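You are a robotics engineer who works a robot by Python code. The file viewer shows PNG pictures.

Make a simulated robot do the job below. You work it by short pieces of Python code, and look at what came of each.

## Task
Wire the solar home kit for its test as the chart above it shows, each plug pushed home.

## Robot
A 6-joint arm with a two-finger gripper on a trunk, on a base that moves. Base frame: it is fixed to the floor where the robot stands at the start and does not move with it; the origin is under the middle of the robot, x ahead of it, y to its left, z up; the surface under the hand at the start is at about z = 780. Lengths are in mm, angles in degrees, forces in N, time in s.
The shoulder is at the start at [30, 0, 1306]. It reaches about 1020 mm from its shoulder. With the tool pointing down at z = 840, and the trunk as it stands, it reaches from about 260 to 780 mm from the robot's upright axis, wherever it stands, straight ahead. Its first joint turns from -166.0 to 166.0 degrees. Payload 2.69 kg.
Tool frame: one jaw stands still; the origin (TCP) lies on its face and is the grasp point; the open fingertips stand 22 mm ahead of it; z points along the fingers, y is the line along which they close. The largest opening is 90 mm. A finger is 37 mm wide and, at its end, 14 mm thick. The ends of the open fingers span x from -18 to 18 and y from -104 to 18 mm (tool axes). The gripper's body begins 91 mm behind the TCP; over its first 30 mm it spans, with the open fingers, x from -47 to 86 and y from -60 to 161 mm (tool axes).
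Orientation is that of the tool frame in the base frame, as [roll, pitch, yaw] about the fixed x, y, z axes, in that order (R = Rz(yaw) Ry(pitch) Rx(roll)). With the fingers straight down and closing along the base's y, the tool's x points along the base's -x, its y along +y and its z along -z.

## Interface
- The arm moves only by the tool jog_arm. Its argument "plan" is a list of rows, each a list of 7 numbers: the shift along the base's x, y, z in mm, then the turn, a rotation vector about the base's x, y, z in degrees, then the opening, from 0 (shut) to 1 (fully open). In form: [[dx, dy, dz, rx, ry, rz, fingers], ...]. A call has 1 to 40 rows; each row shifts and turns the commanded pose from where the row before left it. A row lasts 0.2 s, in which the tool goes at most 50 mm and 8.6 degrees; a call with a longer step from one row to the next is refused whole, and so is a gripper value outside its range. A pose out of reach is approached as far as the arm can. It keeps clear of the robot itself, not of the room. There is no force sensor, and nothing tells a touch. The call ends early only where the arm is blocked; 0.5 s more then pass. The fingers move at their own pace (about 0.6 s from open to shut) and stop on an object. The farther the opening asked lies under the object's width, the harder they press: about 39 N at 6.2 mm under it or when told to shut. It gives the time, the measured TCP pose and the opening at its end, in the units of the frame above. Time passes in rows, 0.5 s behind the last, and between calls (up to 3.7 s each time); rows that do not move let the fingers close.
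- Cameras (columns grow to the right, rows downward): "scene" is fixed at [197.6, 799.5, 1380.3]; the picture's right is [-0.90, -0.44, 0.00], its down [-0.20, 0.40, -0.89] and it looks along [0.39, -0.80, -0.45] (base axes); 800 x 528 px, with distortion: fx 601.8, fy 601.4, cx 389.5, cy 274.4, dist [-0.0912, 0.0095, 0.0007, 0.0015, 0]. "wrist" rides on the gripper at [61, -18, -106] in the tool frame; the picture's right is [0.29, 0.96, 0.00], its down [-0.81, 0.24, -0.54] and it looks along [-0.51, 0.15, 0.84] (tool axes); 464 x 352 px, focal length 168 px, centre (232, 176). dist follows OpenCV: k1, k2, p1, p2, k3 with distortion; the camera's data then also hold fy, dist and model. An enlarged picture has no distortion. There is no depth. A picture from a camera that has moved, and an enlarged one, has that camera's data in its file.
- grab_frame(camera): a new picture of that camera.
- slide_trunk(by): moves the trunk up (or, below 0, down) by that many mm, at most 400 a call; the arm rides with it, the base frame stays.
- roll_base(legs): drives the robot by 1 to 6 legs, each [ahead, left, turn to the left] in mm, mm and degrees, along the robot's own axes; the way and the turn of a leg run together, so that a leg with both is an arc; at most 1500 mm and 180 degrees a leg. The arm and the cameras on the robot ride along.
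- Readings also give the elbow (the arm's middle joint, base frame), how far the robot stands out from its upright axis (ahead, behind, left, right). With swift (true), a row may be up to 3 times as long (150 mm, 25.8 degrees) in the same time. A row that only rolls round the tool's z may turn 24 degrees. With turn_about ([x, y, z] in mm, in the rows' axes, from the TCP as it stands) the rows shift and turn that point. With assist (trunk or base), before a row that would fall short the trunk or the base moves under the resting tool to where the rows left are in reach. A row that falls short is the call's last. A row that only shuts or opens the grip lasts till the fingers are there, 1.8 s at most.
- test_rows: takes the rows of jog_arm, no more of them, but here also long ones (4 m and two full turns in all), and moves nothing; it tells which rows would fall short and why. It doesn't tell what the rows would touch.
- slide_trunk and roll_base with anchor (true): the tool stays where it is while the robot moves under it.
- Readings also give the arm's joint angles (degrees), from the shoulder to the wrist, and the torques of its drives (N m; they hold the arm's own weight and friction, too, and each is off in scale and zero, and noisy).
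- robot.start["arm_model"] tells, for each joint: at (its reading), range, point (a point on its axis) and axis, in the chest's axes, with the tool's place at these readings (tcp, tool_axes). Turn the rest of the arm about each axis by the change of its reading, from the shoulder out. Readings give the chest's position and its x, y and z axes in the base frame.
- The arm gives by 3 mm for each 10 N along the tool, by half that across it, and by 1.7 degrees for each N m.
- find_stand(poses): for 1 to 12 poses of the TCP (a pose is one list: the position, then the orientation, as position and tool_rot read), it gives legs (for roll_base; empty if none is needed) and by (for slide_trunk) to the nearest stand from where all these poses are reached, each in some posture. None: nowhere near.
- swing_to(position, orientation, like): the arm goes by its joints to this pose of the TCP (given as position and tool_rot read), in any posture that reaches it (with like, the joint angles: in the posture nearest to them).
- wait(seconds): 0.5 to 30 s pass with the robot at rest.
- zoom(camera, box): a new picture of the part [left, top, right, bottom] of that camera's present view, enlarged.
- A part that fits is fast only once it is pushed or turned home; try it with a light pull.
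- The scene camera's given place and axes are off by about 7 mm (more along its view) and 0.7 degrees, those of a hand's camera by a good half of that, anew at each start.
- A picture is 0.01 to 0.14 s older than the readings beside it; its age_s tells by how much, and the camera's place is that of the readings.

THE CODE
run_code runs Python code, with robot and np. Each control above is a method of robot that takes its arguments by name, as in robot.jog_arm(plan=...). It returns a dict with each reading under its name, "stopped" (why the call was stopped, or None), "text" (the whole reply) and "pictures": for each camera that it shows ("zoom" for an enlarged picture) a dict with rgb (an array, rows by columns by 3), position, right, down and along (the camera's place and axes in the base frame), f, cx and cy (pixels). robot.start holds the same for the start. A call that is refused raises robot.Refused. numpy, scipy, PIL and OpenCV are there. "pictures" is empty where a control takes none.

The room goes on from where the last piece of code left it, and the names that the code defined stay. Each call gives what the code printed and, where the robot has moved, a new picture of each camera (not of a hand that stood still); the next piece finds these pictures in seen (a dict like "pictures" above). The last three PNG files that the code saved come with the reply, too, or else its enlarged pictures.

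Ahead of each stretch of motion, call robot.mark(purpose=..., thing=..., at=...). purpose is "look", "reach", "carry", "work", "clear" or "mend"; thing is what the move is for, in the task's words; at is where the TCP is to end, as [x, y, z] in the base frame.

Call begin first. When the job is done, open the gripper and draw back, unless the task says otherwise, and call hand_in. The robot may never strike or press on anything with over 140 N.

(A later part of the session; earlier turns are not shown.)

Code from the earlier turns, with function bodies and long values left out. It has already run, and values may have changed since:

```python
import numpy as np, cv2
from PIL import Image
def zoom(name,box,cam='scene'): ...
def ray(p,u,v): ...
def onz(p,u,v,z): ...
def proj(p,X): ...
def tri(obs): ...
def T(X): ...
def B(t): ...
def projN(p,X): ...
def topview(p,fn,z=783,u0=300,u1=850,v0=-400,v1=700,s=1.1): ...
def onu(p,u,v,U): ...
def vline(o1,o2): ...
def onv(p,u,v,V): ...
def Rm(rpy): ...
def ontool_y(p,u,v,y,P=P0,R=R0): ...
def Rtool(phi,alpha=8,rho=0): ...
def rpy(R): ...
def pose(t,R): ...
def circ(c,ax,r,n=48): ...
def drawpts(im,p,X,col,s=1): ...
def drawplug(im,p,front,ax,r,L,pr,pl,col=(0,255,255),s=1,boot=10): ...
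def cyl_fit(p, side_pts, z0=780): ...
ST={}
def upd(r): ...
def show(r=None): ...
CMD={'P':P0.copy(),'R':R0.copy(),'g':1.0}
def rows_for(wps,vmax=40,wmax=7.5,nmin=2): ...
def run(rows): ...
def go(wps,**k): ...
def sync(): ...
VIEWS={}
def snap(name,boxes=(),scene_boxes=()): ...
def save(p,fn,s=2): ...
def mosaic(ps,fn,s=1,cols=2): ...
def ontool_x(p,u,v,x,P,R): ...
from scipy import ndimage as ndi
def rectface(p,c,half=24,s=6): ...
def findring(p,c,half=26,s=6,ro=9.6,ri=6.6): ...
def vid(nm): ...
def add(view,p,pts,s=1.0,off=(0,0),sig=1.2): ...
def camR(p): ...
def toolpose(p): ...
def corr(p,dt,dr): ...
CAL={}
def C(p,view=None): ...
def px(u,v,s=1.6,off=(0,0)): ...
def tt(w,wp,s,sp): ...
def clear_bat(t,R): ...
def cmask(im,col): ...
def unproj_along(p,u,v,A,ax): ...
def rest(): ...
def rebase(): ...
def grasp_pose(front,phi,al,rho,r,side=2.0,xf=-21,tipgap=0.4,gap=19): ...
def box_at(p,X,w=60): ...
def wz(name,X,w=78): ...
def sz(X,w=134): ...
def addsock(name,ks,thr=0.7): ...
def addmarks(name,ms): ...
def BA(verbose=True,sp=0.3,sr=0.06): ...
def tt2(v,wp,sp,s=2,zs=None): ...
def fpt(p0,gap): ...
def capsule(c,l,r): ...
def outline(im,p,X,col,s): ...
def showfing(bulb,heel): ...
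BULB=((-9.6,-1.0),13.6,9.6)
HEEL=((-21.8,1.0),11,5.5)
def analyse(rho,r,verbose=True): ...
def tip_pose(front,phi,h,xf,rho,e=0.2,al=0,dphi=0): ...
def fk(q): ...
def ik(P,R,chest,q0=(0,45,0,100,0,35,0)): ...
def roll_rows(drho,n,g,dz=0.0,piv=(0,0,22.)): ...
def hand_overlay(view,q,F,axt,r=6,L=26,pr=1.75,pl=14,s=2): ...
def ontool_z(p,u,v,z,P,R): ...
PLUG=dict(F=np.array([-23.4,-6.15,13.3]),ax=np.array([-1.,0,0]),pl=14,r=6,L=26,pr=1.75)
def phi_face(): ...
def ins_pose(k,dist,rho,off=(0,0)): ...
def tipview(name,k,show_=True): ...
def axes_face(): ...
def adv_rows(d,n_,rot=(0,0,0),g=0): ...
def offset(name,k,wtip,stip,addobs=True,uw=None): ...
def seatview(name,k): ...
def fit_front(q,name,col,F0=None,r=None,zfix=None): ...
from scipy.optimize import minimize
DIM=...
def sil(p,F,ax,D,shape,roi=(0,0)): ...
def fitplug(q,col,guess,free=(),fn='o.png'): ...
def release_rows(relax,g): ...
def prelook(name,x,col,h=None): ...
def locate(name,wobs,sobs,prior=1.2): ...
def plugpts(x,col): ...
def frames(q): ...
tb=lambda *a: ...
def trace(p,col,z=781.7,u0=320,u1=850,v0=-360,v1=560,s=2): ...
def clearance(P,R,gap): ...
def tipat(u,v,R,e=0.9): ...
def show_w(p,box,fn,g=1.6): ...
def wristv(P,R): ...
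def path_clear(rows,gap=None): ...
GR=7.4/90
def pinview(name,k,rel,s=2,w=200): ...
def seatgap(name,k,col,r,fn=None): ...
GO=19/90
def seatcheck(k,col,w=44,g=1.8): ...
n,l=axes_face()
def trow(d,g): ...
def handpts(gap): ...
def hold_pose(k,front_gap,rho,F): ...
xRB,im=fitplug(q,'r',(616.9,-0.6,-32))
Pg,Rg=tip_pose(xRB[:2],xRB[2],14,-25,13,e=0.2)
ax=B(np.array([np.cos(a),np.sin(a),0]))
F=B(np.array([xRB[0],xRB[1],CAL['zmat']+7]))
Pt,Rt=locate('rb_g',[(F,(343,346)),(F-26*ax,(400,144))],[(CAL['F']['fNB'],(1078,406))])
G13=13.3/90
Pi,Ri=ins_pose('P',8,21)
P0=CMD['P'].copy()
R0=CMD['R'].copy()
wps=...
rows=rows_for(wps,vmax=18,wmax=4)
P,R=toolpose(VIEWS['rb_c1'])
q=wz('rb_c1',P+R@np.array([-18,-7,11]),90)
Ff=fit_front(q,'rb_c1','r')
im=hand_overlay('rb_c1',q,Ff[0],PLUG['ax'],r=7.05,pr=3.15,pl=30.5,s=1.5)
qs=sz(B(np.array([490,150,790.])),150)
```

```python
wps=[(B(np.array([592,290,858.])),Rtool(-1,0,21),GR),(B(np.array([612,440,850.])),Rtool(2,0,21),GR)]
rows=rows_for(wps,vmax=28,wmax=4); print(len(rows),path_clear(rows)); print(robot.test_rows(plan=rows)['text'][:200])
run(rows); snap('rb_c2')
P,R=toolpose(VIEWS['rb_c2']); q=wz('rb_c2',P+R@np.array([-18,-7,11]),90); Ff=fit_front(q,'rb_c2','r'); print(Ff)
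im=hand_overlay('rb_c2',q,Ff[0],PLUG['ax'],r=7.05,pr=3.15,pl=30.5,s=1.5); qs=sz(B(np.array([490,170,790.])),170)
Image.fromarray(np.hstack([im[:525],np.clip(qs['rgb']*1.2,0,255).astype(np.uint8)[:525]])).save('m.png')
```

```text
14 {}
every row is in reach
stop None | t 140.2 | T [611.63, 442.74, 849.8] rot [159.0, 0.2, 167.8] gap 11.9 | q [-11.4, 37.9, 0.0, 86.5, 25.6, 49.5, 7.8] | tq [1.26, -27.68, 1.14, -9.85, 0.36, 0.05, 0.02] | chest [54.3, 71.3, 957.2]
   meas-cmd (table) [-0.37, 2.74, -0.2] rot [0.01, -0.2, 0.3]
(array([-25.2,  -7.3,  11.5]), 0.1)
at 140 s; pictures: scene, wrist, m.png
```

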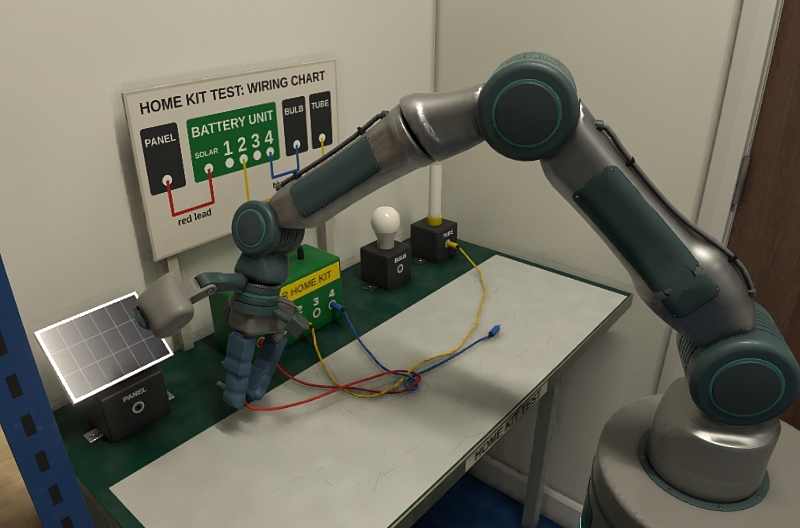

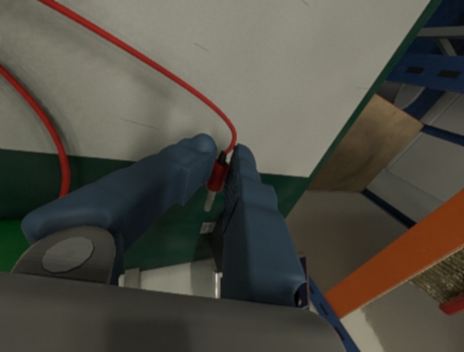

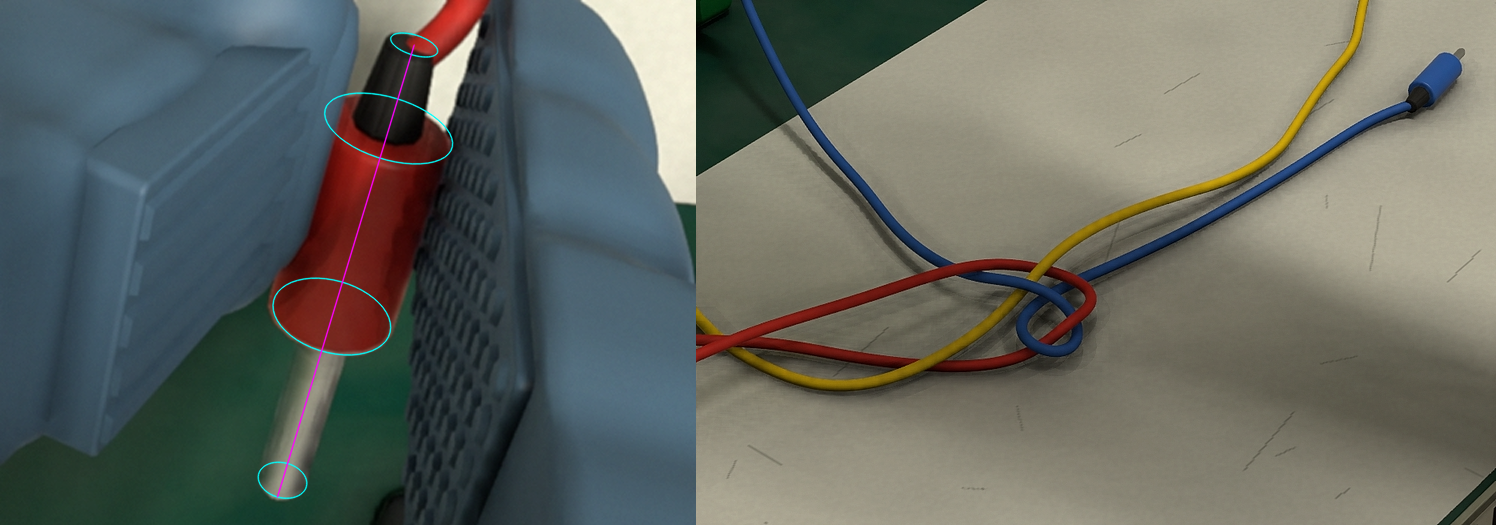

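```python
PLUG['F']=np.array([-25.2,-7.3,11.5])
Pi,Ri=ins_pose('P',8,21); Pi=Pi-B(np.array([0,1.0,0]))
wps=[(Pi-24*n+B(np.array([0,-12,4.])),Ri,GR),(Pi-10*n,Ri,GR),(Pi,Ri,GR)]
rows=rows_for(wps,vmax=17,wmax=4); print(len(rows),path_clear(rows)); print(robot.test_rows(plan=rows)['text'][:200])
run(rows); snap('rb_i1'); tipview('rb_i1','P')
qs=sz(B(np.array([510,200,790.])),170); Image.fromarray(np.clip(qs['rgb']*1.2,0,255).astype(np.uint8)).save('z.png')
```

```text
10 {'rack': (32, 8), 'panelbox': (40, 9)}
every row is in reach
stop None | t 142.7 | T [660.76, 548.31, 833.7] rot [159.0, 0.4, 165.3] gap 11.9 | q [-17.6, 52.1, 0.0, 62.0, 21.3, 55.7, 21.6] | tq [-0.06, -33.19, 1.13, -10.59, 0.44, -0.33, -0.04] | chest [54.8, 71.8, 957.2]
   meas-cmd (table) [-2.4, 1.69, 0.52] rot [-0.0, -0.4, 0.2]
pred wrist tip [381.3 203.3] scene tip [1129.6  301.1]
at 143 s; pictures: scene, wrist, m.png, z.png
```

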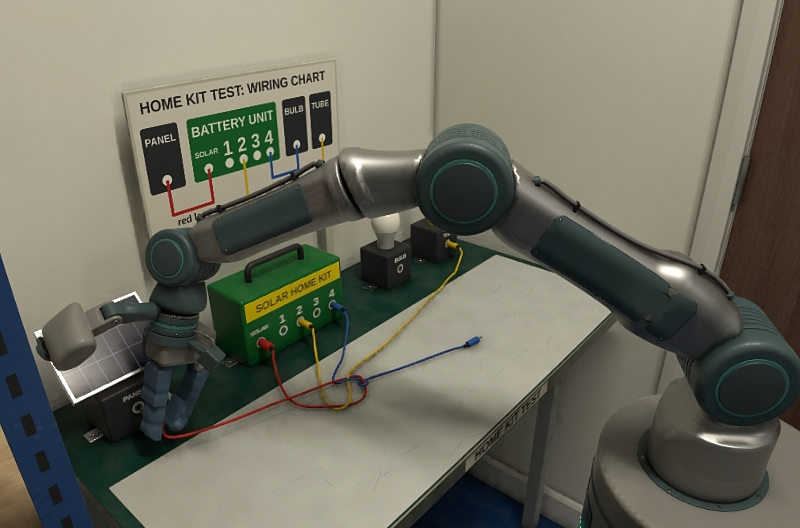

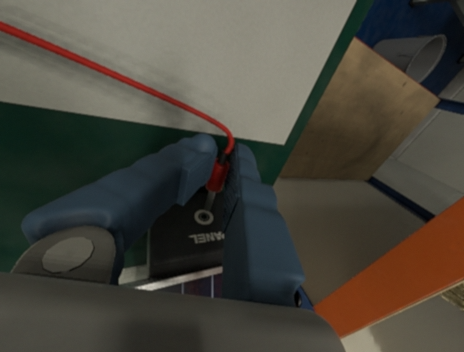

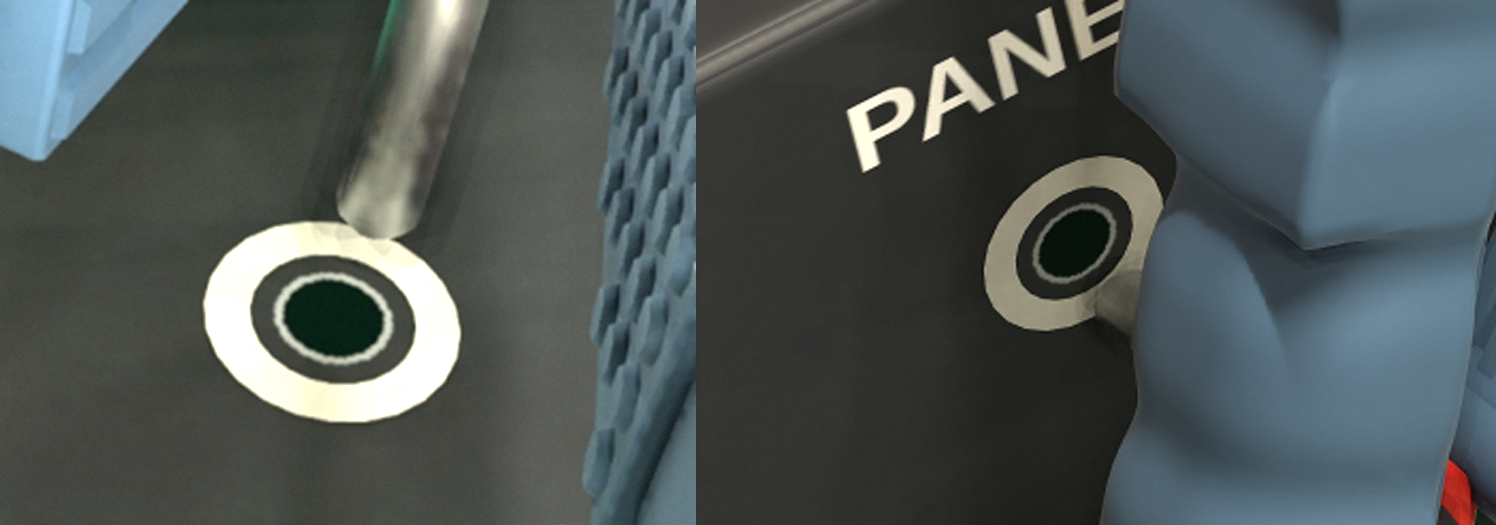

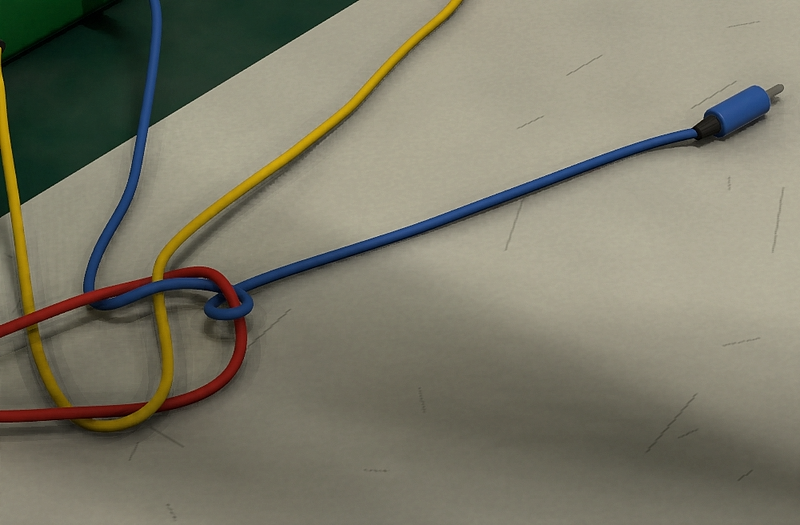

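```python
o=offset('rb_i1','P',(378,208),(1120,296)); pinview('rb_i1','P',o)
```

```text
ring [333.3, 317.1] 0.88 cam shift [0.55, -0.46, 0.43]
tip centre - socket, by model depth [-12.22, 0.47, 0.76]
tip centre - socket, triangulated [-11.07, 0.99, -0.26] [0. 0.] in tool [-54.2, -7.31, 12.64]
pin direction (yaw, pitch) [0.1 0.4]
at 143 s; pictures: m.png
```

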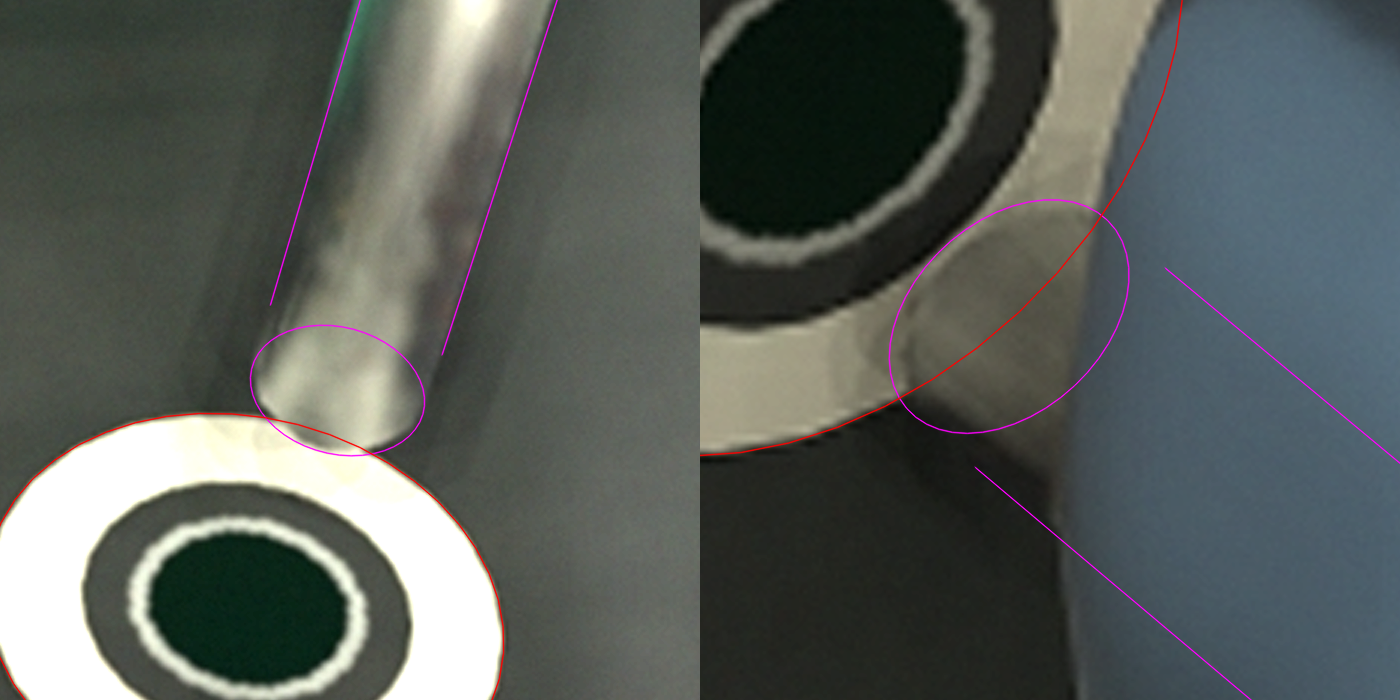

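```python
PLUG['F']=np.array([-25.9,-7.3,12.5]); PLUG['pl']=31.4
run(adv_rows((9.0,-0.9,0.2),3,g=GR)); snap('rb_i2'); tipview('rb_i2','P')
```

```text
stop None | t 143.8 | T [671.32, 547.42, 833.6] rot [159.0, 0.4, 165.3] gap 11.9 | q [-17.1, 53.4, 0.0, 59.3, 21.0, 57.1, 21.7] | tq [0.99, -33.22, 0.6, -10.8, 0.51, -0.46, -0.04] | chest [54.8, 71.8, 957.2]
   meas-cmd (table) [-0.84, 1.77, 0.22] rot [-0.0, -0.4, 0.2]
pred wrist tip [364.2 264. ] scene tip [1096.3  270.7]
at 144 s; pictures: scene, wrist, m.png
```

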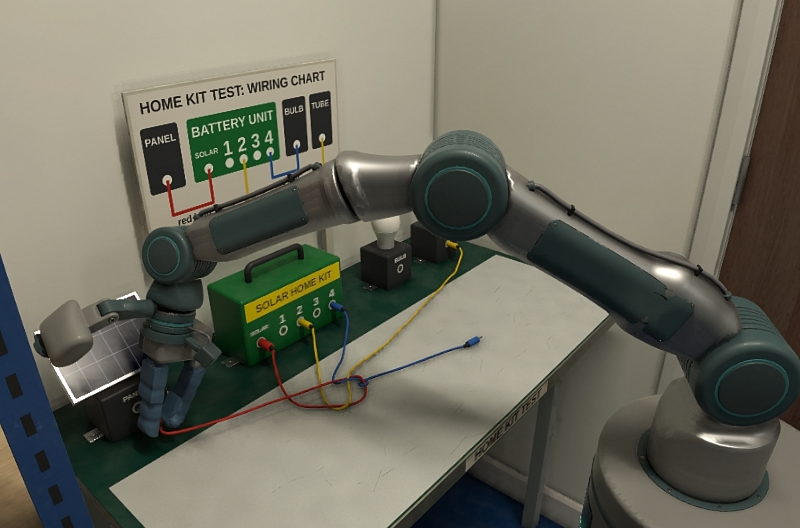

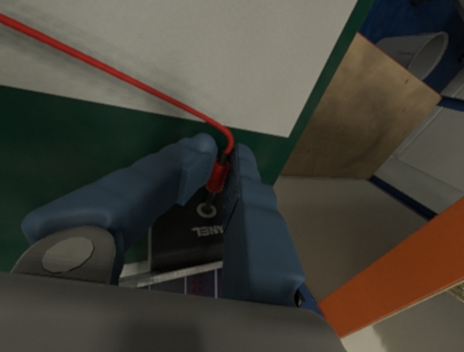

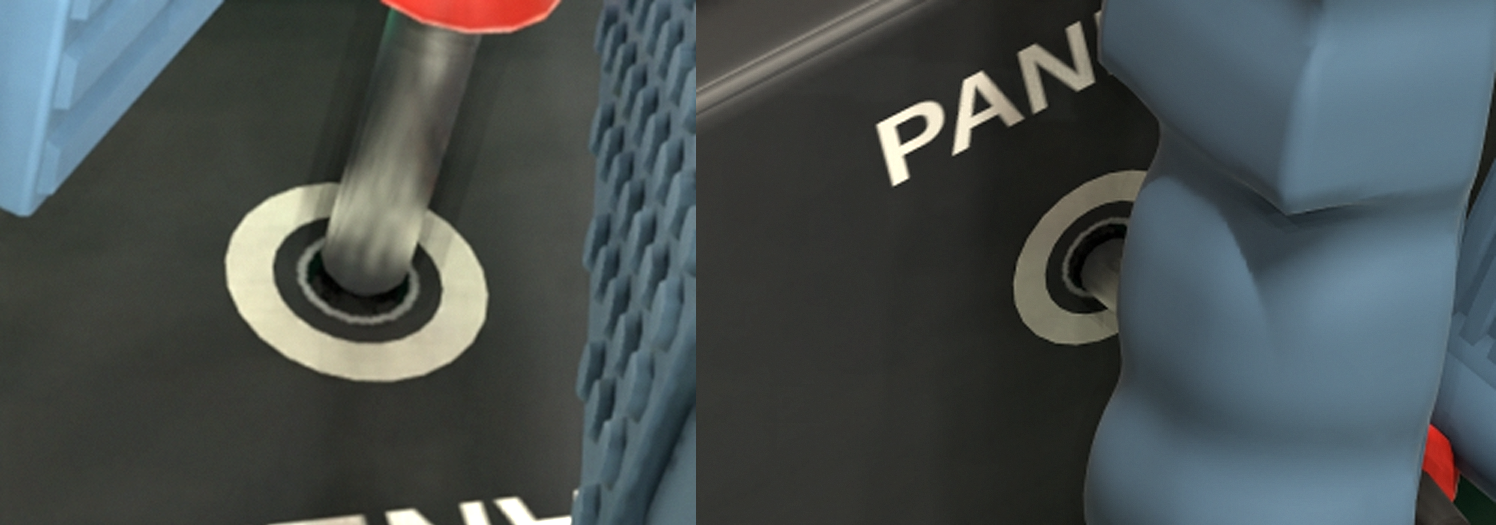

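```python
o=offset('rb_i2','P',(364,263),(1111,266)); pinview('rb_i2','P',o)
```

```text
ring [358.7, 276.1] 0.83 cam shift [0.36, -1.06, -0.13]
tip centre - socket, by model depth [-0.91, 0.29, -0.39]
tip centre - socket, triangulated [-1.48, 0.06, -0.14] [0.2 0.2] in tool [-53.49, -7.46, 12.18]
pin direction (yaw, pitch) [0.1 0.4]
at 144 s; pictures: m.png
```

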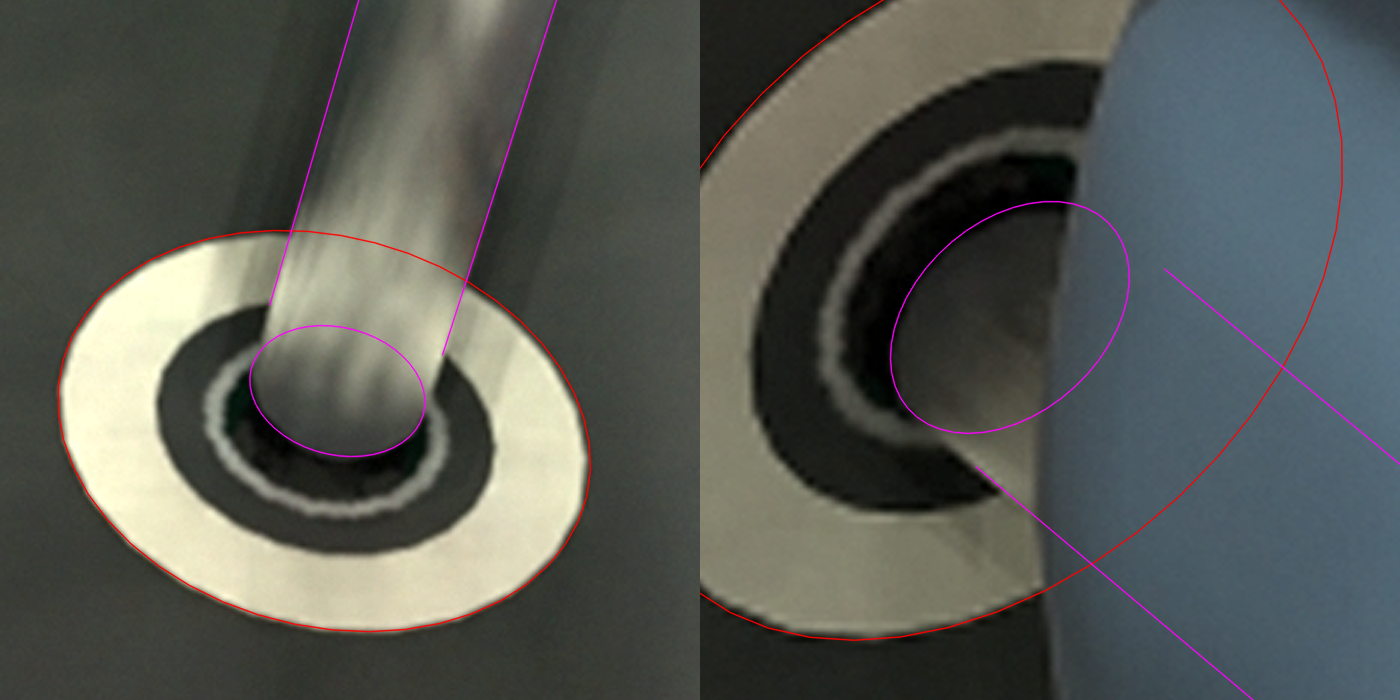

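```python
robot.mark(purpose='work',thing='red plug into PANEL socket',at=[float(x) for x in CMD['P']+30*n])
run(adv_rows((3,-0.05,0.1),1,g=GR)+adv_rows((20,0,0.2),4,g=GR)); snap('rb_i3'); seatview('rb_i3','P'); print(fit_front(VIEWS['rb_i3_w'],'rb_i3','r'))
qs=sz(B(np.array([715,560,900.])),200); Image.fromarray(np.clip(qs['rgb']*1.3,0,255).astype(np.uint8)).save('z.png')
```

```text
stop None | t 145.4 | T [690.9, 546.8, 833.8] rot [159.3, -0.2, 165.3] gap 11.9 | q [-16.2, 57.4, 0.0, 51.5, 20.3, 61.6, 22.5] | tq [5.32, -33.34, 1.08, -12.93, -0.53, -2.79, -0.15] | chest [53.2, 72.3, 957.7]
   meas-cmd (table) [-4.26, 1.36, 0.12] rot [-0.3, 0.2, 0.2]
model front - socket [-10.57, -0.28, -1.61]
(array([-26.4,  -7.3,  12.5]), 0.12)
at 146 s; pictures: scene, wrist, m.png, z.png
```

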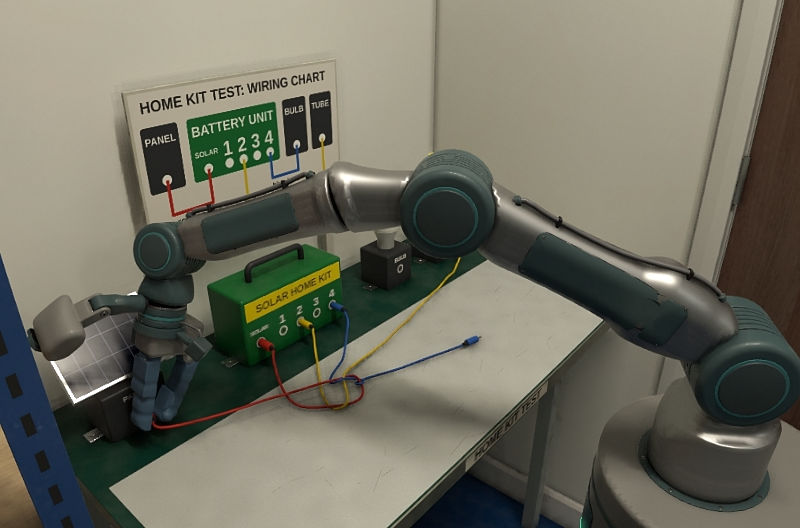

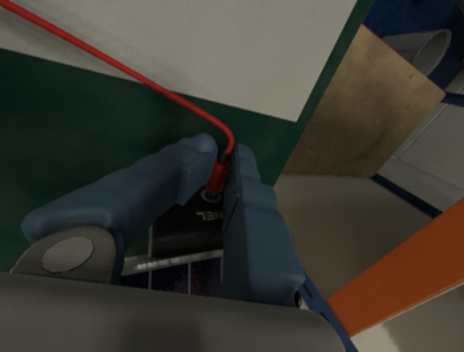

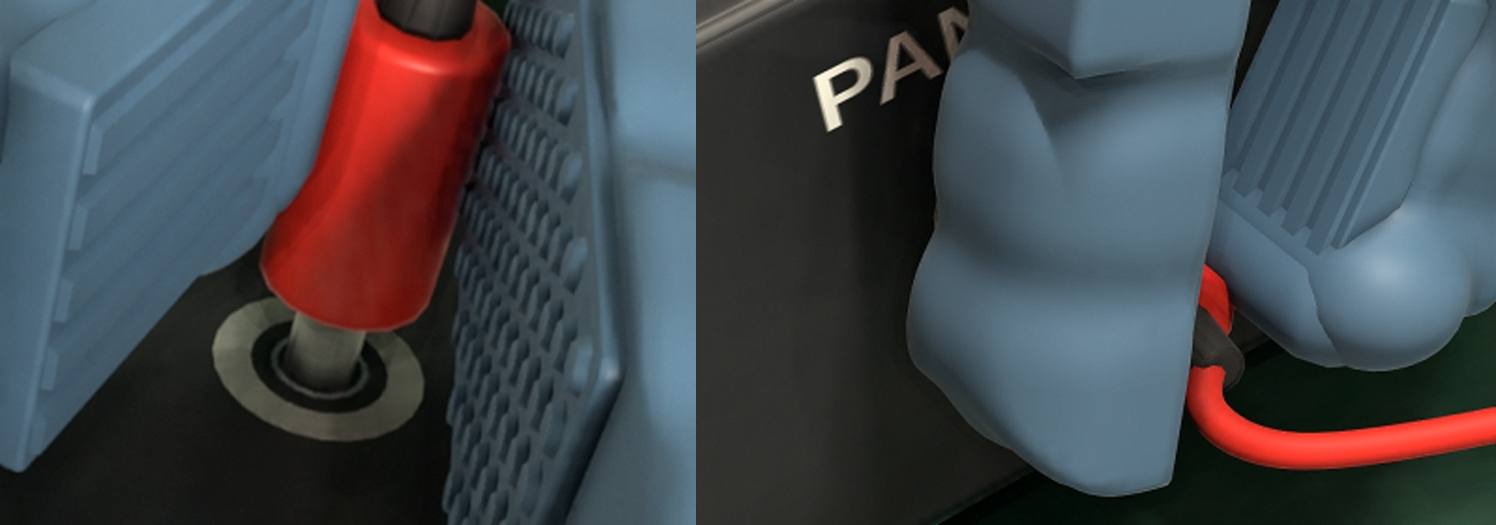

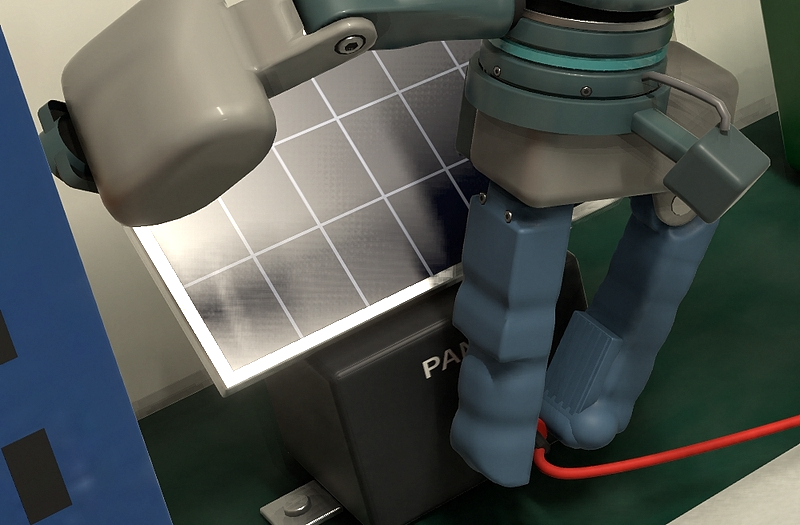

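```python
run(adv_rows((12.3,0,0.3),4,g=GR)); snap('rb_i4'); seatview('rb_i4','P'); print(fit_front(VIEWS['rb_i4_w'],'rb_i4','r')); seatgap('rb_i4','P','r',6.95)
```

```text
stop None | t 146.9 | T [700.99, 546.11, 833.1] rot [159.4, -0.3, 165.3] gap 11.9 | q [-15.8, 59.7, 0.0, 46.9, 20.0, 64.2, 23.1] | tq [6.13, -36.27, 0.9, -14.72, -0.69, -3.99, -0.14] | chest [53.1, 72.3, 957.7]
   meas-cmd (table) [-6.46, 0.75, -0.88] rot [-0.4, 0.3, 0.2]
model front - socket [0.1, 0.16, 0.22]
(array([-25.9,  -7.3,  12.5]), 0.06)
rb_i4 ring outer 9.5 rim 7.05 band 2.45 gap -0.15
at 147 s; pictures: scene, wrist, m.png
```

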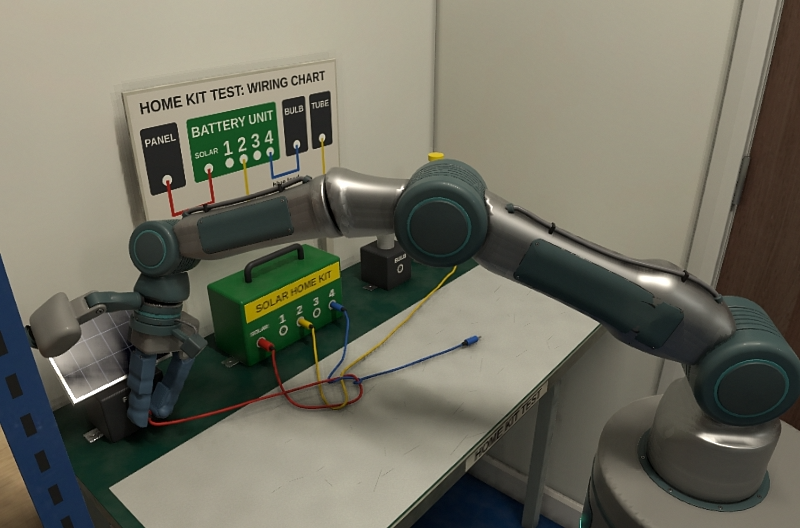

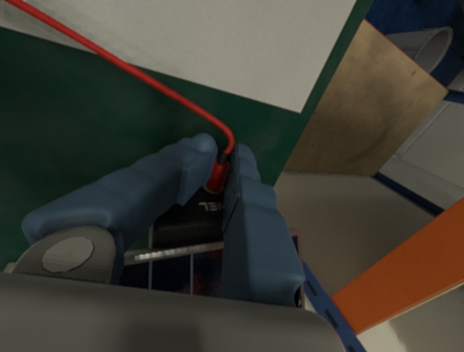

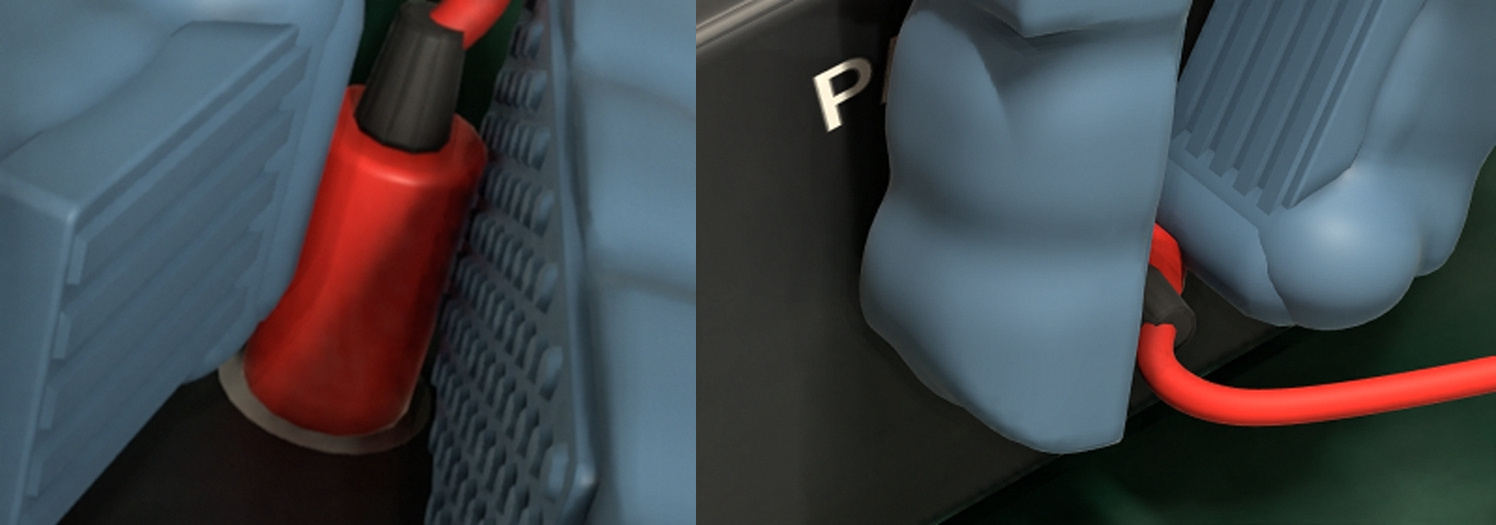

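```python
run(adv_rows((-7.2,0,0),3,g=GR)); snap('rb_i5'); seatview('rb_i5','P'); seatgap('rb_i5','P','r',6.95)
S1=seen['scene'] if False else robot.grab_frame(camera='scene')['pictures']['scene']; topview(C(S1),'top.png',z=782,u0=320,u1=850,v0=-360,v1=560,s=1.4)
```

```text
stop None | t 147.8 | T [700.75, 545.84, 833.0] rot [159.1, 0.2, 165.4] gap 11.9 | q [-15.8, 58.5, 0.0, 49.1, 20.3, 62.5, 22.4] | tq [1.67, -34.7, 0.98, -10.03, 0.13, 0.51, 0.07] | chest [55.7, 73.1, 957.5]
   meas-cmd (table) [0.5, 0.43, -0.98] rot [-0.1, -0.2, 0.3]
model front - socket [0.9, -0.56, -0.92]
rb_i5 ring outer 9.75 rim 7.25 band 2.5 gap -0.11
at 148 s; pictures: scene, wrist, m.png, top.png
```

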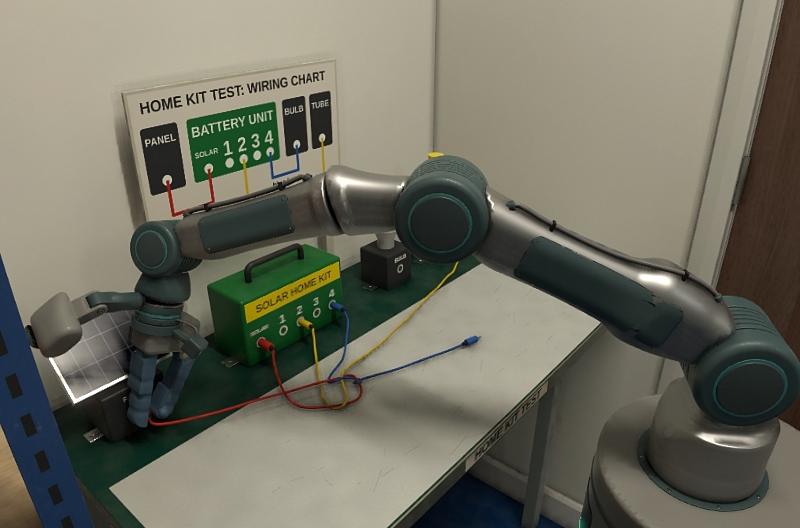

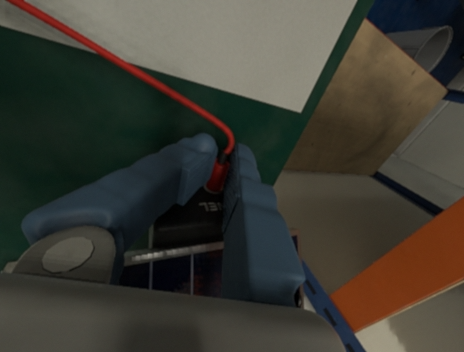

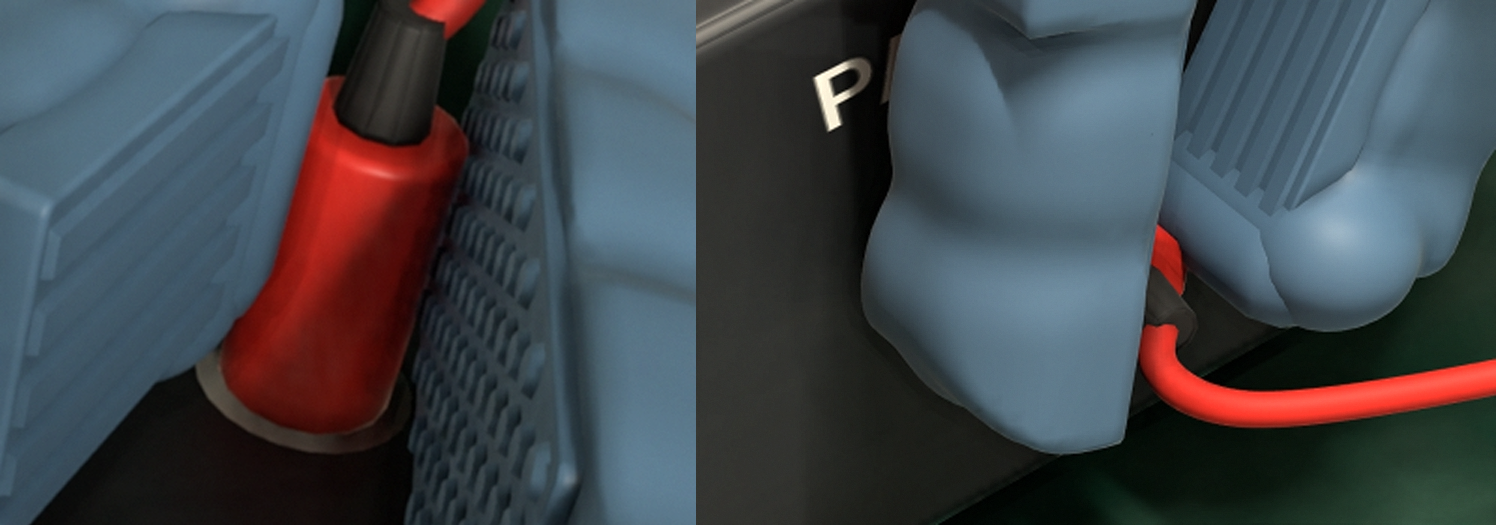

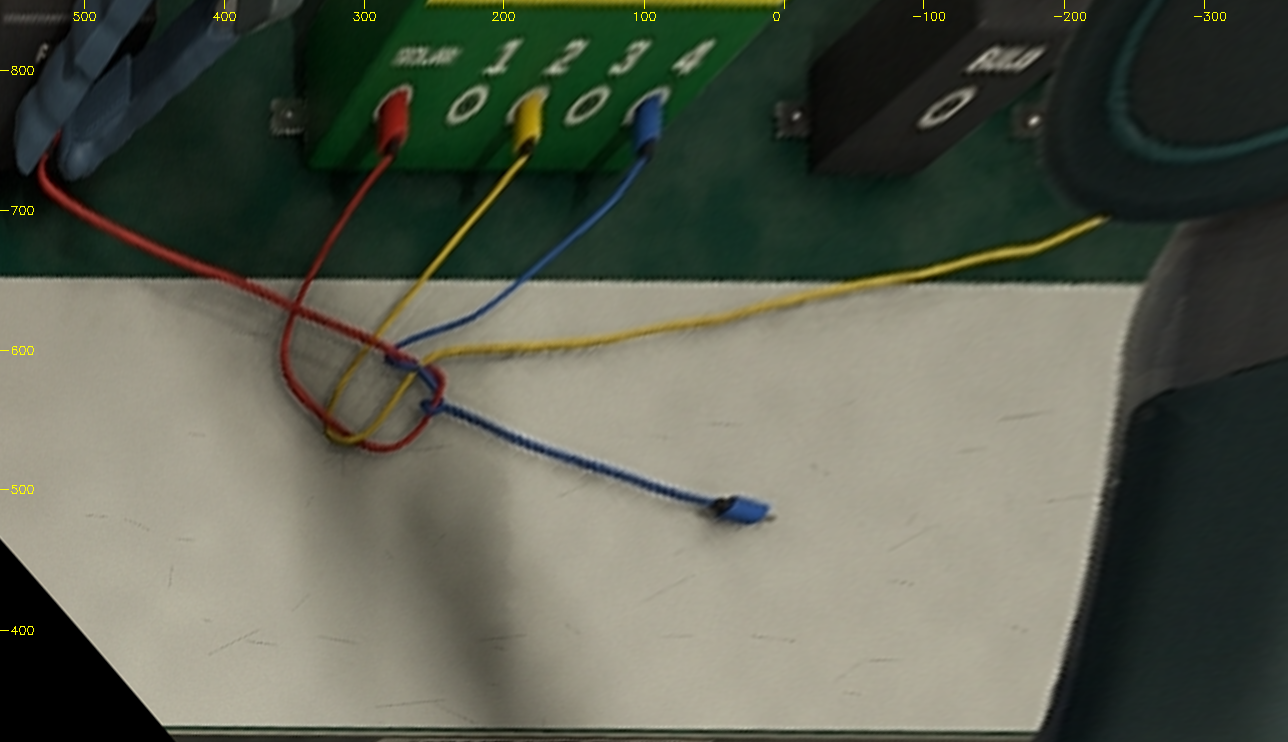

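```python
q2=sz(B(np.array([482,28,786.])),50); xBA,im2=fitplug(q2,'b',(479,21,-103)); Image.fromarray(im2).save('o.png')
chest=np.array([53.5,70.7,957.])
for rho in (17,24):
    Pg,Rg=tip_pose(xBA[:2],xBA[2],12.8,-24.3,rho,e=0.2); print(rho,np.round(T(Pg),1),clearance(Pg,Rg,14.5),ik(Pg,Rg,chest))
for rho in (17,20,22,24,26):
  for gap in (14.5,10,8):
    Pq,Rq=tip_pose(xBA[:2],xBA[2],12.8,-24.3,rho,e=0.0)
    print(rho,gap,[round(float((Pq+capsule(fpt(c,gap),l_,r_)@Rq.T)[:,2].min()-CAL['zmat']),1) for c,l_,r_ in (BULB,HEEL)])
print([ (j['range']) for j in robot.start['arm_model']['joints']] if 'joints' in robot.start['arm_model'] else robot.start['arm_model'])
```

```text
plug [478.84, 22.7, -102.29]
17 [490.2  45.1 800.8] {} (array([ 19.,  16., 135., -10.,  12., 107.]), 0.0)
24 [487.8  45.6 799.9] {} (array([ 19.,  15., 140., -71.,   3., 168.]), 0.0)
17 14.5 [-0.0, 0.8]
17 10 [2.7, 2.8]
17 8 [4.0, 3.8]
20 14.5 [-1.6, -1.4]
20 10 [1.4, 0.9]
20 8 [2.8, 2.0]
22 14.5 [-2.6, -2.9]
22 10 [0.5, -0.4]
22 8 [2.0, 0.7]
24 14.5 [-3.7, -4.4]
24 10 [-0.4, -1.8]
24 8 [1.1, -0.5]
26 14.5 [-4.8, -5.8]
26 10 [-1.4, -3.1]
26 8 [0.2, -1.8]
{'at': [43.44, 26.15, 0.0, 119.75, 0.02, 34.02, -43.46], 'range': [[-164.0, 164.0], [-84.0, 118.0], [0.0, 0.0], [2.0, 147.0], [-164.0, 164.0], [-115.0, 115.0], [-172.0, 172.0]], 'point': [[27.6, 1.9, -172.4], [27.2, 2.2, 0.7], [65.9, -34.5, 110.1], [182.0, -144.5, 348.0], [254.7, -213.4, 271.2], [358.8, -311.9, 60.8], [359.1, -312.0, -9.2]], 'axis': [[0.0021, -0.0017, -1.0], [0.6876, 0.7261, 0.0003], [0.0, 0.0, 0.0], [0.6876, 0.7261, 0.0003], [0.4089, -0.3869, -0.8265], [0.6878, 0.7259, 0.0005], [0.0033, -0.0025, -1.0]], 'slides': [False, False, False, False, False, False, False], 'tcp': [359.6, -312.4, -177.2], 'tool_axes': [[-1.0, 0.0, -0.0033], [0.0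, 1.0, -0.0025], [0.0033, -0.0025, -1.0]]}
at 148 s; pictures: o.png
```

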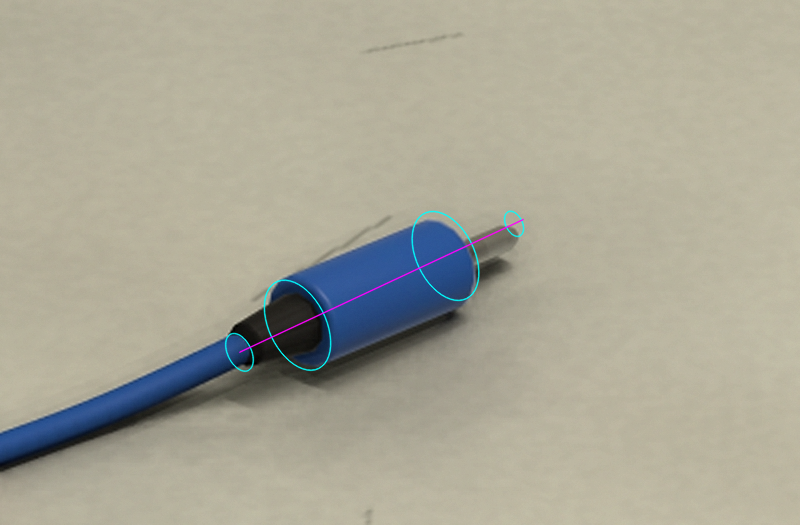

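```python
for back in (0,60,80,100,120):
    ch=chest-np.array([back,0,0]); out=[]
    for rho in (17,24.5):
        Pg,Rg=tip_pose(xBA[:2],xBA[2],12.8,-24.3,rho,e=0.2); out.append(ik(Pg,Rg,ch)[0].tolist())
    Pb,Rb=hold_pose('B',0,10,(-24,-6.1,4)); out.append(ik(Pb,Rb,ch)[0].tolist()); print(back,out)
print({k:v for k,v in ST['r'].items() if k not in('pictures','text')})
def fitplug3(qs_,col,guess,free=(0,1,2,3,4)):
    """u, v, phi, pitch (nose down), height of the front centre; body silhouette in one or more pictures"""
    D=dict(DIM[col]); x=np.array(guess,float); fr=list(free)
    def par(x):
        a=np.radians(x[2]); t=np.radians(x[3]); return B(np.array([x[0],x[1],CAL['zmat']+x[4]])),B(np.array([np.cos(a)*np.cos(t),np.sin(a)*np.cos(t),-np.sin(t)]))
    data=[]
    for q in qs_:
        p=C(q); M=np.clip((cmask(q['rgb'],col)-0.35)/0.3,0,1); F,ax=par(x); m0=sil(p,F,ax,D,M.shape); ys,xs=np.nonzero(m0); pad=int(0.15*(xs.max()-xs.min()))
        x0,x1,y0,y1=max(xs.min()-pad,0),xs.max()+pad,max(ys.min()-pad,0),ys.max()+pad; data.append((p,ndi.gaussian_filter(M[y0:y1,x0:x1],1.5),(x0,y0)))
    def f(y):
        z=x.copy(); z[fr]=y; F,ax=par(z); return sum(((ndi.gaussian_filter(sil(p,F,ax,D,Mc.shape,o),1.5)-Mc)**2).sum() for p,Mc,o in data)
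    y=x[fr]; st=np.array([.7,.7,3,3,.5])[fr]
    s=minimize(f,y,method='Nelder-Mead',options=dict(initial_simplex=np.vstack([y,y+np.diag(st)]),xatol=0.02,fatol=0.05,maxfev=700)); x[fr]=s.x
    F,ax=par(x); ims=[]
    for q in qs_:
        im=np.clip(q['rgb']*1.1,0,255).astype(np.uint8); drawplug(im,C(q),F,ax,D['r'],D['L'],D['pr'],D['pl']); ims.append(im)
    print('plug',np.round(x,2).tolist(),round(s.fun,1)); return x,ims
q2=sz(B(np.array([482,32,786.])),36)
x5,ims=fitplug3([q2],'b',(478.8,22.7,-102.3,4,6),free=(0,1,2,3))
Image.fromarray(np.hstack([ims[0],q2['rgb']])).save('o.png')
```

```text
0 [[19.0, 16.0, 135.0, -10.0, 12.0, 107.0], [19.0, 15.0, 141.0, 95.0, -3.0, 2.0], [30.0, 46.0, 74.0, 11.0, 63.0, -21.0]]
60 [[17.0, 21.0, 126.0, -10.0, 16.0, 110.0], [16.0, 20.0, 131.0, 136.0, -6.0, -36.0], [28.0, 55.0, 57.0, 10.0, 71.0, -17.0]]
80 [[16.0, 23.0, 122.0, -10.0, 18.0, 110.0], [15.0, 22.0, 128.0, 142.0, -8.0, -41.0], [27.0, 58.0, 50.0, 10.0, 74.0, -15.0]]
100 [[15.0, 25.0, 119.0, -10.0, 20.0, 110.0], [14.0, 24.0, 125.0, -33.0, 9.0, 134.0], [27.0, 63.0, 41.0, 10.0, 79.0, -14.0]]
120 [[15.0, 27.0, 116.0, -10.0, 21.0, 111.0], [14.0, 25.0, 121.0, -30.0, 11.0, 131.0], [26.0, 70.0, 27.0, 10.0, 85.0, -12.0]]
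{'stopped': None, 'time_s': 147.8, 'position': [815.1, 353.0, 833.0], 'tool_rot': [159.1, 0.2, 165.4], 'finger_gap': 11.9, 'joint angles': [-15.8, 58.5, 0.0, 49.1, 20.3, 62.5, 22.4], 'joint torques': [1.67, -34.7, 0.98, -10.03, 0.13, 0.51, 0.07], 'elbow': [434.1, 170.0, 1136.0], "joints allow a turn about the tool's z of": [150.0, -190.0], 'trunk travel left (down, up)': [-25.0, 515.0], 'robot x, y, heading': [53.1, 67.4, 0.0], 'stands out': [856.0, 270.0, 408.0, 270.0], 'chest position': [55.7, 73.1, 957.5], 'chest axes': [[1.0, -0.0023, -0.0045], [0.0023, 1.0, -0.0014], [0.0045, 0.0014, 1.0]]}
plug [478.37, 24.39, -100.21, 4.24, 6.0] 1070.5
at 148 s; pictures: o.png
```

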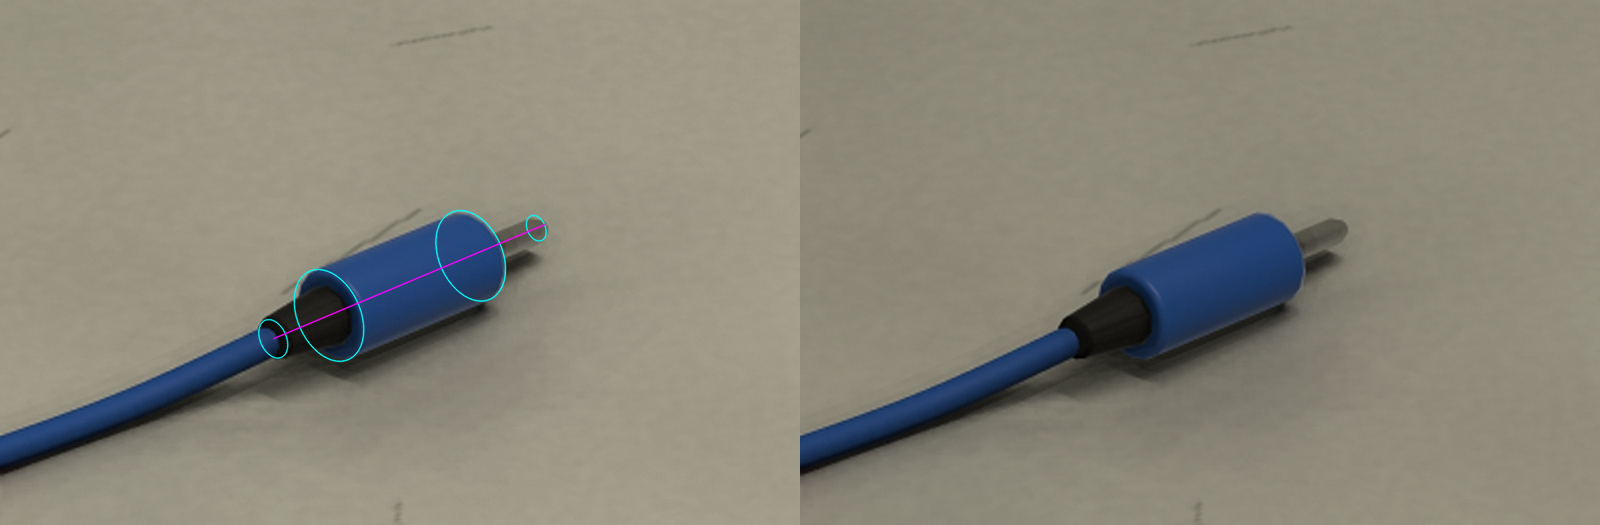

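```python
xBA,im2=fitplug(q2,'b',(478.3,24,-105)); Image.fromarray(im2).save('o.png')
for back,right in ((0,80),(0,120),(40,70),(50,100),(60,70),(70,70),(80,70),(80,40)):
    ch=chest-np.array([back,right,0]); out=[]; q0=(15,25,0,120,-20,20,120)
    for rho in (17,24.5):
        Pg,Rg=tip_pose(xBA[:2],xBA[2],12.8,-24.3,rho,e=0.2); out.append(ik(Pg,Rg,ch,q0)[0].tolist())
    Pb,Rb=hold_pose('B',0,10,(-24,-6.1,4)); out.append(ik(Pb,Rb,ch)[0].tolist()); print(back,right,'base table',np.round(T(np.array([53.1-back,67.4-right,0]))[:2]),out)
```

```text
plug [478.82, 22.59, -102.29]
0 80 base table [55.  1.] [[7.0, 14.0, 138.0, -26.0, 13.0, 135.0], [5.0, 13.0, 143.0, -86.0, 9.0, 196.0], [24.0, 41.0, 83.0, 12.0, 58.0, -16.0]]
0 120 base table [ 65. -38.] [[0.0, 14.0, 139.0, -32.0, 14.0, 146.0], [-2.0, 13.0, 144.0, -81.0, 12.0, 198.0], [21.0, 39.0, 87.0, 12.0, 56.0, -13.0]]
40 70 base table [13.  1.] [[8.0, 18.0, 132.0, -21.0, 15.0, 129.0], [6.0, 17.0, 137.0, -69.0, 9.0, 178.0], [24.0, 47.0, 73.0, 11.0, 63.0, -14.0]]
50 100 base table [ 11. -31.] [[3.0, 19.0, 130.0, -24.0, 17.0, 136.0], [1.0, 18.0, 136.0, -66.0, 11.0, 180.0], [21.0, 46.0, 73.0, 11.0, 62.0, -11.0]]
60 70 base table [-6. -4.] [[7.0, 20.0, 128.0, -20.0, 17.0, 128.0], [6.0, 19.0, 134.0, -61.0, 10.0, 170.0], [23.0, 50.0, 67.0, 11.0, 65.0, -13.0]]
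70 70 base table [-16.  -7.] [[7.0, 21.0, 127.0, -19.0, 17.0, 127.0], [5.0, 20.0, 132.0, -58.0, 10.0, 167.0], [23.0, 51.0, 64.0, 11.0, 67.0, -12.0]]
80 70 base table [-25.  -9.] [[7.0, 22.0, 125.0, -18.0, 18.0, 127.0], [5.0, 21.0, 130.0, -54.0, 11.0, 164.0], [22.0, 53.0, 61.0, 11.0, 68.0, -12.0]]
80 40 base table [-33.  20.] [[11.0, 22.0, 124.0, -15.0, 18.0, 120.0], [10.0, 21.0, 130.0, -49.0, 9.0, 155.0], [24.0, 55.0, 57.0, 11.0, 70.0, -13.0]]
at 148 s; pictures: o.png
```

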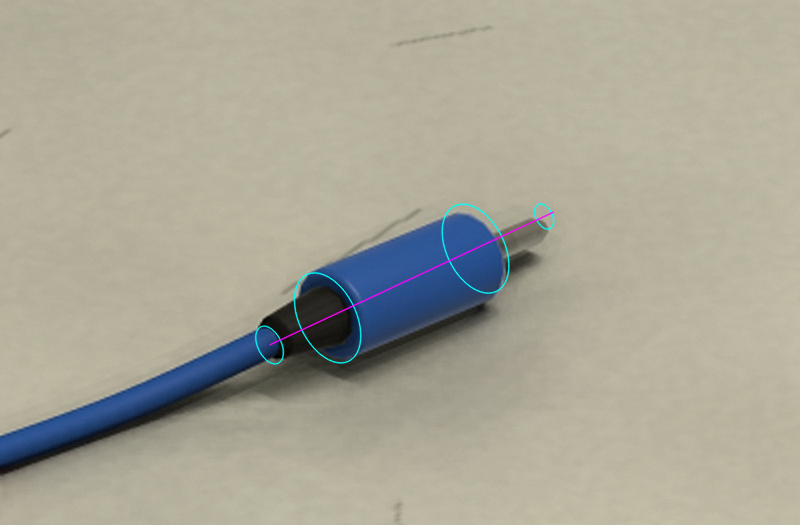

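```python
p=C(q2)
def onz(p,u,v,z):
    o,d=ray(p,u,v); return o+d*(z-o[2])/d[2]
Ff=T(onz(p,471,256,CAL['zmat']+6)); Fr=T(onz(p,329,315,CAL['zmat']+6)); xBA=np.array([Ff[0],Ff[1],np.degrees(np.arctan2(*(Ff-Fr)[[1,0]]))]); print('by hand',np.round(xBA,2),np.linalg.norm(Ff-Fr))
robot.mark(purpose='clear',thing='red plug in PANEL socket',at=[float(x) for x in CMD['P']+CMD['R']@np.array([14,3,-42.])])
rows=[trow((-0.8,0,0),GR),trow((0,0.6,0),GO),trow((0.5,1.5,-4),GO),trow((3,1.0,-17),GO),trow((12,0,-21),GO)]
print(path_clear(rows)); run(rows)
Pg,Rg=tip_pose(xBA[:2],xBA[2],12.8,-24.3,17.5,e=0.2)
robot.mark(purpose='reach',thing='second blue plug',at=[float(x) for x in Pg])
r=robot.roll_base(legs=[[-100,-20,0]]); upd(r); show(r); print(r['robot x, y, heading']); rebase()
```

```text
by hand [ 478.2   24.4 -105.3] 23.764037007040077
{'panelbox': (2, 0), 'rack': (33, 1)}
stop None | t 149.7 | T [683.92, 533.84, 873.8] rot [159.1, 0.2, 165.4] gap 19.4 | q [-15.6, 52.6, 0.0, 54.7, 20.2, 63.0, 22.4] | tq [1.0, -33.8, 0.88, -10.9, 0.4, -0.17, -0.01] | chest [55.3, 72.8, 957.5]
   meas-cmd (table) [-1.55, 0.49, -0.5] rot [-0.1, -0.2, 0.3]
stop None | t 151.2 | T [594.82, 490.14, 873.7] rot [159.1, 0.2, 165.4] gap 19.4 | q [-15.6, 52.6, 0.0, 54.7, 20.2, 63.0, 22.4] | tq [0.58, -33.37, 0.31, -10.8, 0.28, -0.33, -0.04] | chest [-42.7, 51.6, 957.0]
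[-46.5, 48.8, 0.2]
   rest [594.74, 489.62, 873.6] rest-cmd [-90.73, -43.73, -0.7] rot [0.0, -0.32, 0.23]
at 151 s; pictures: scene, wrist
```

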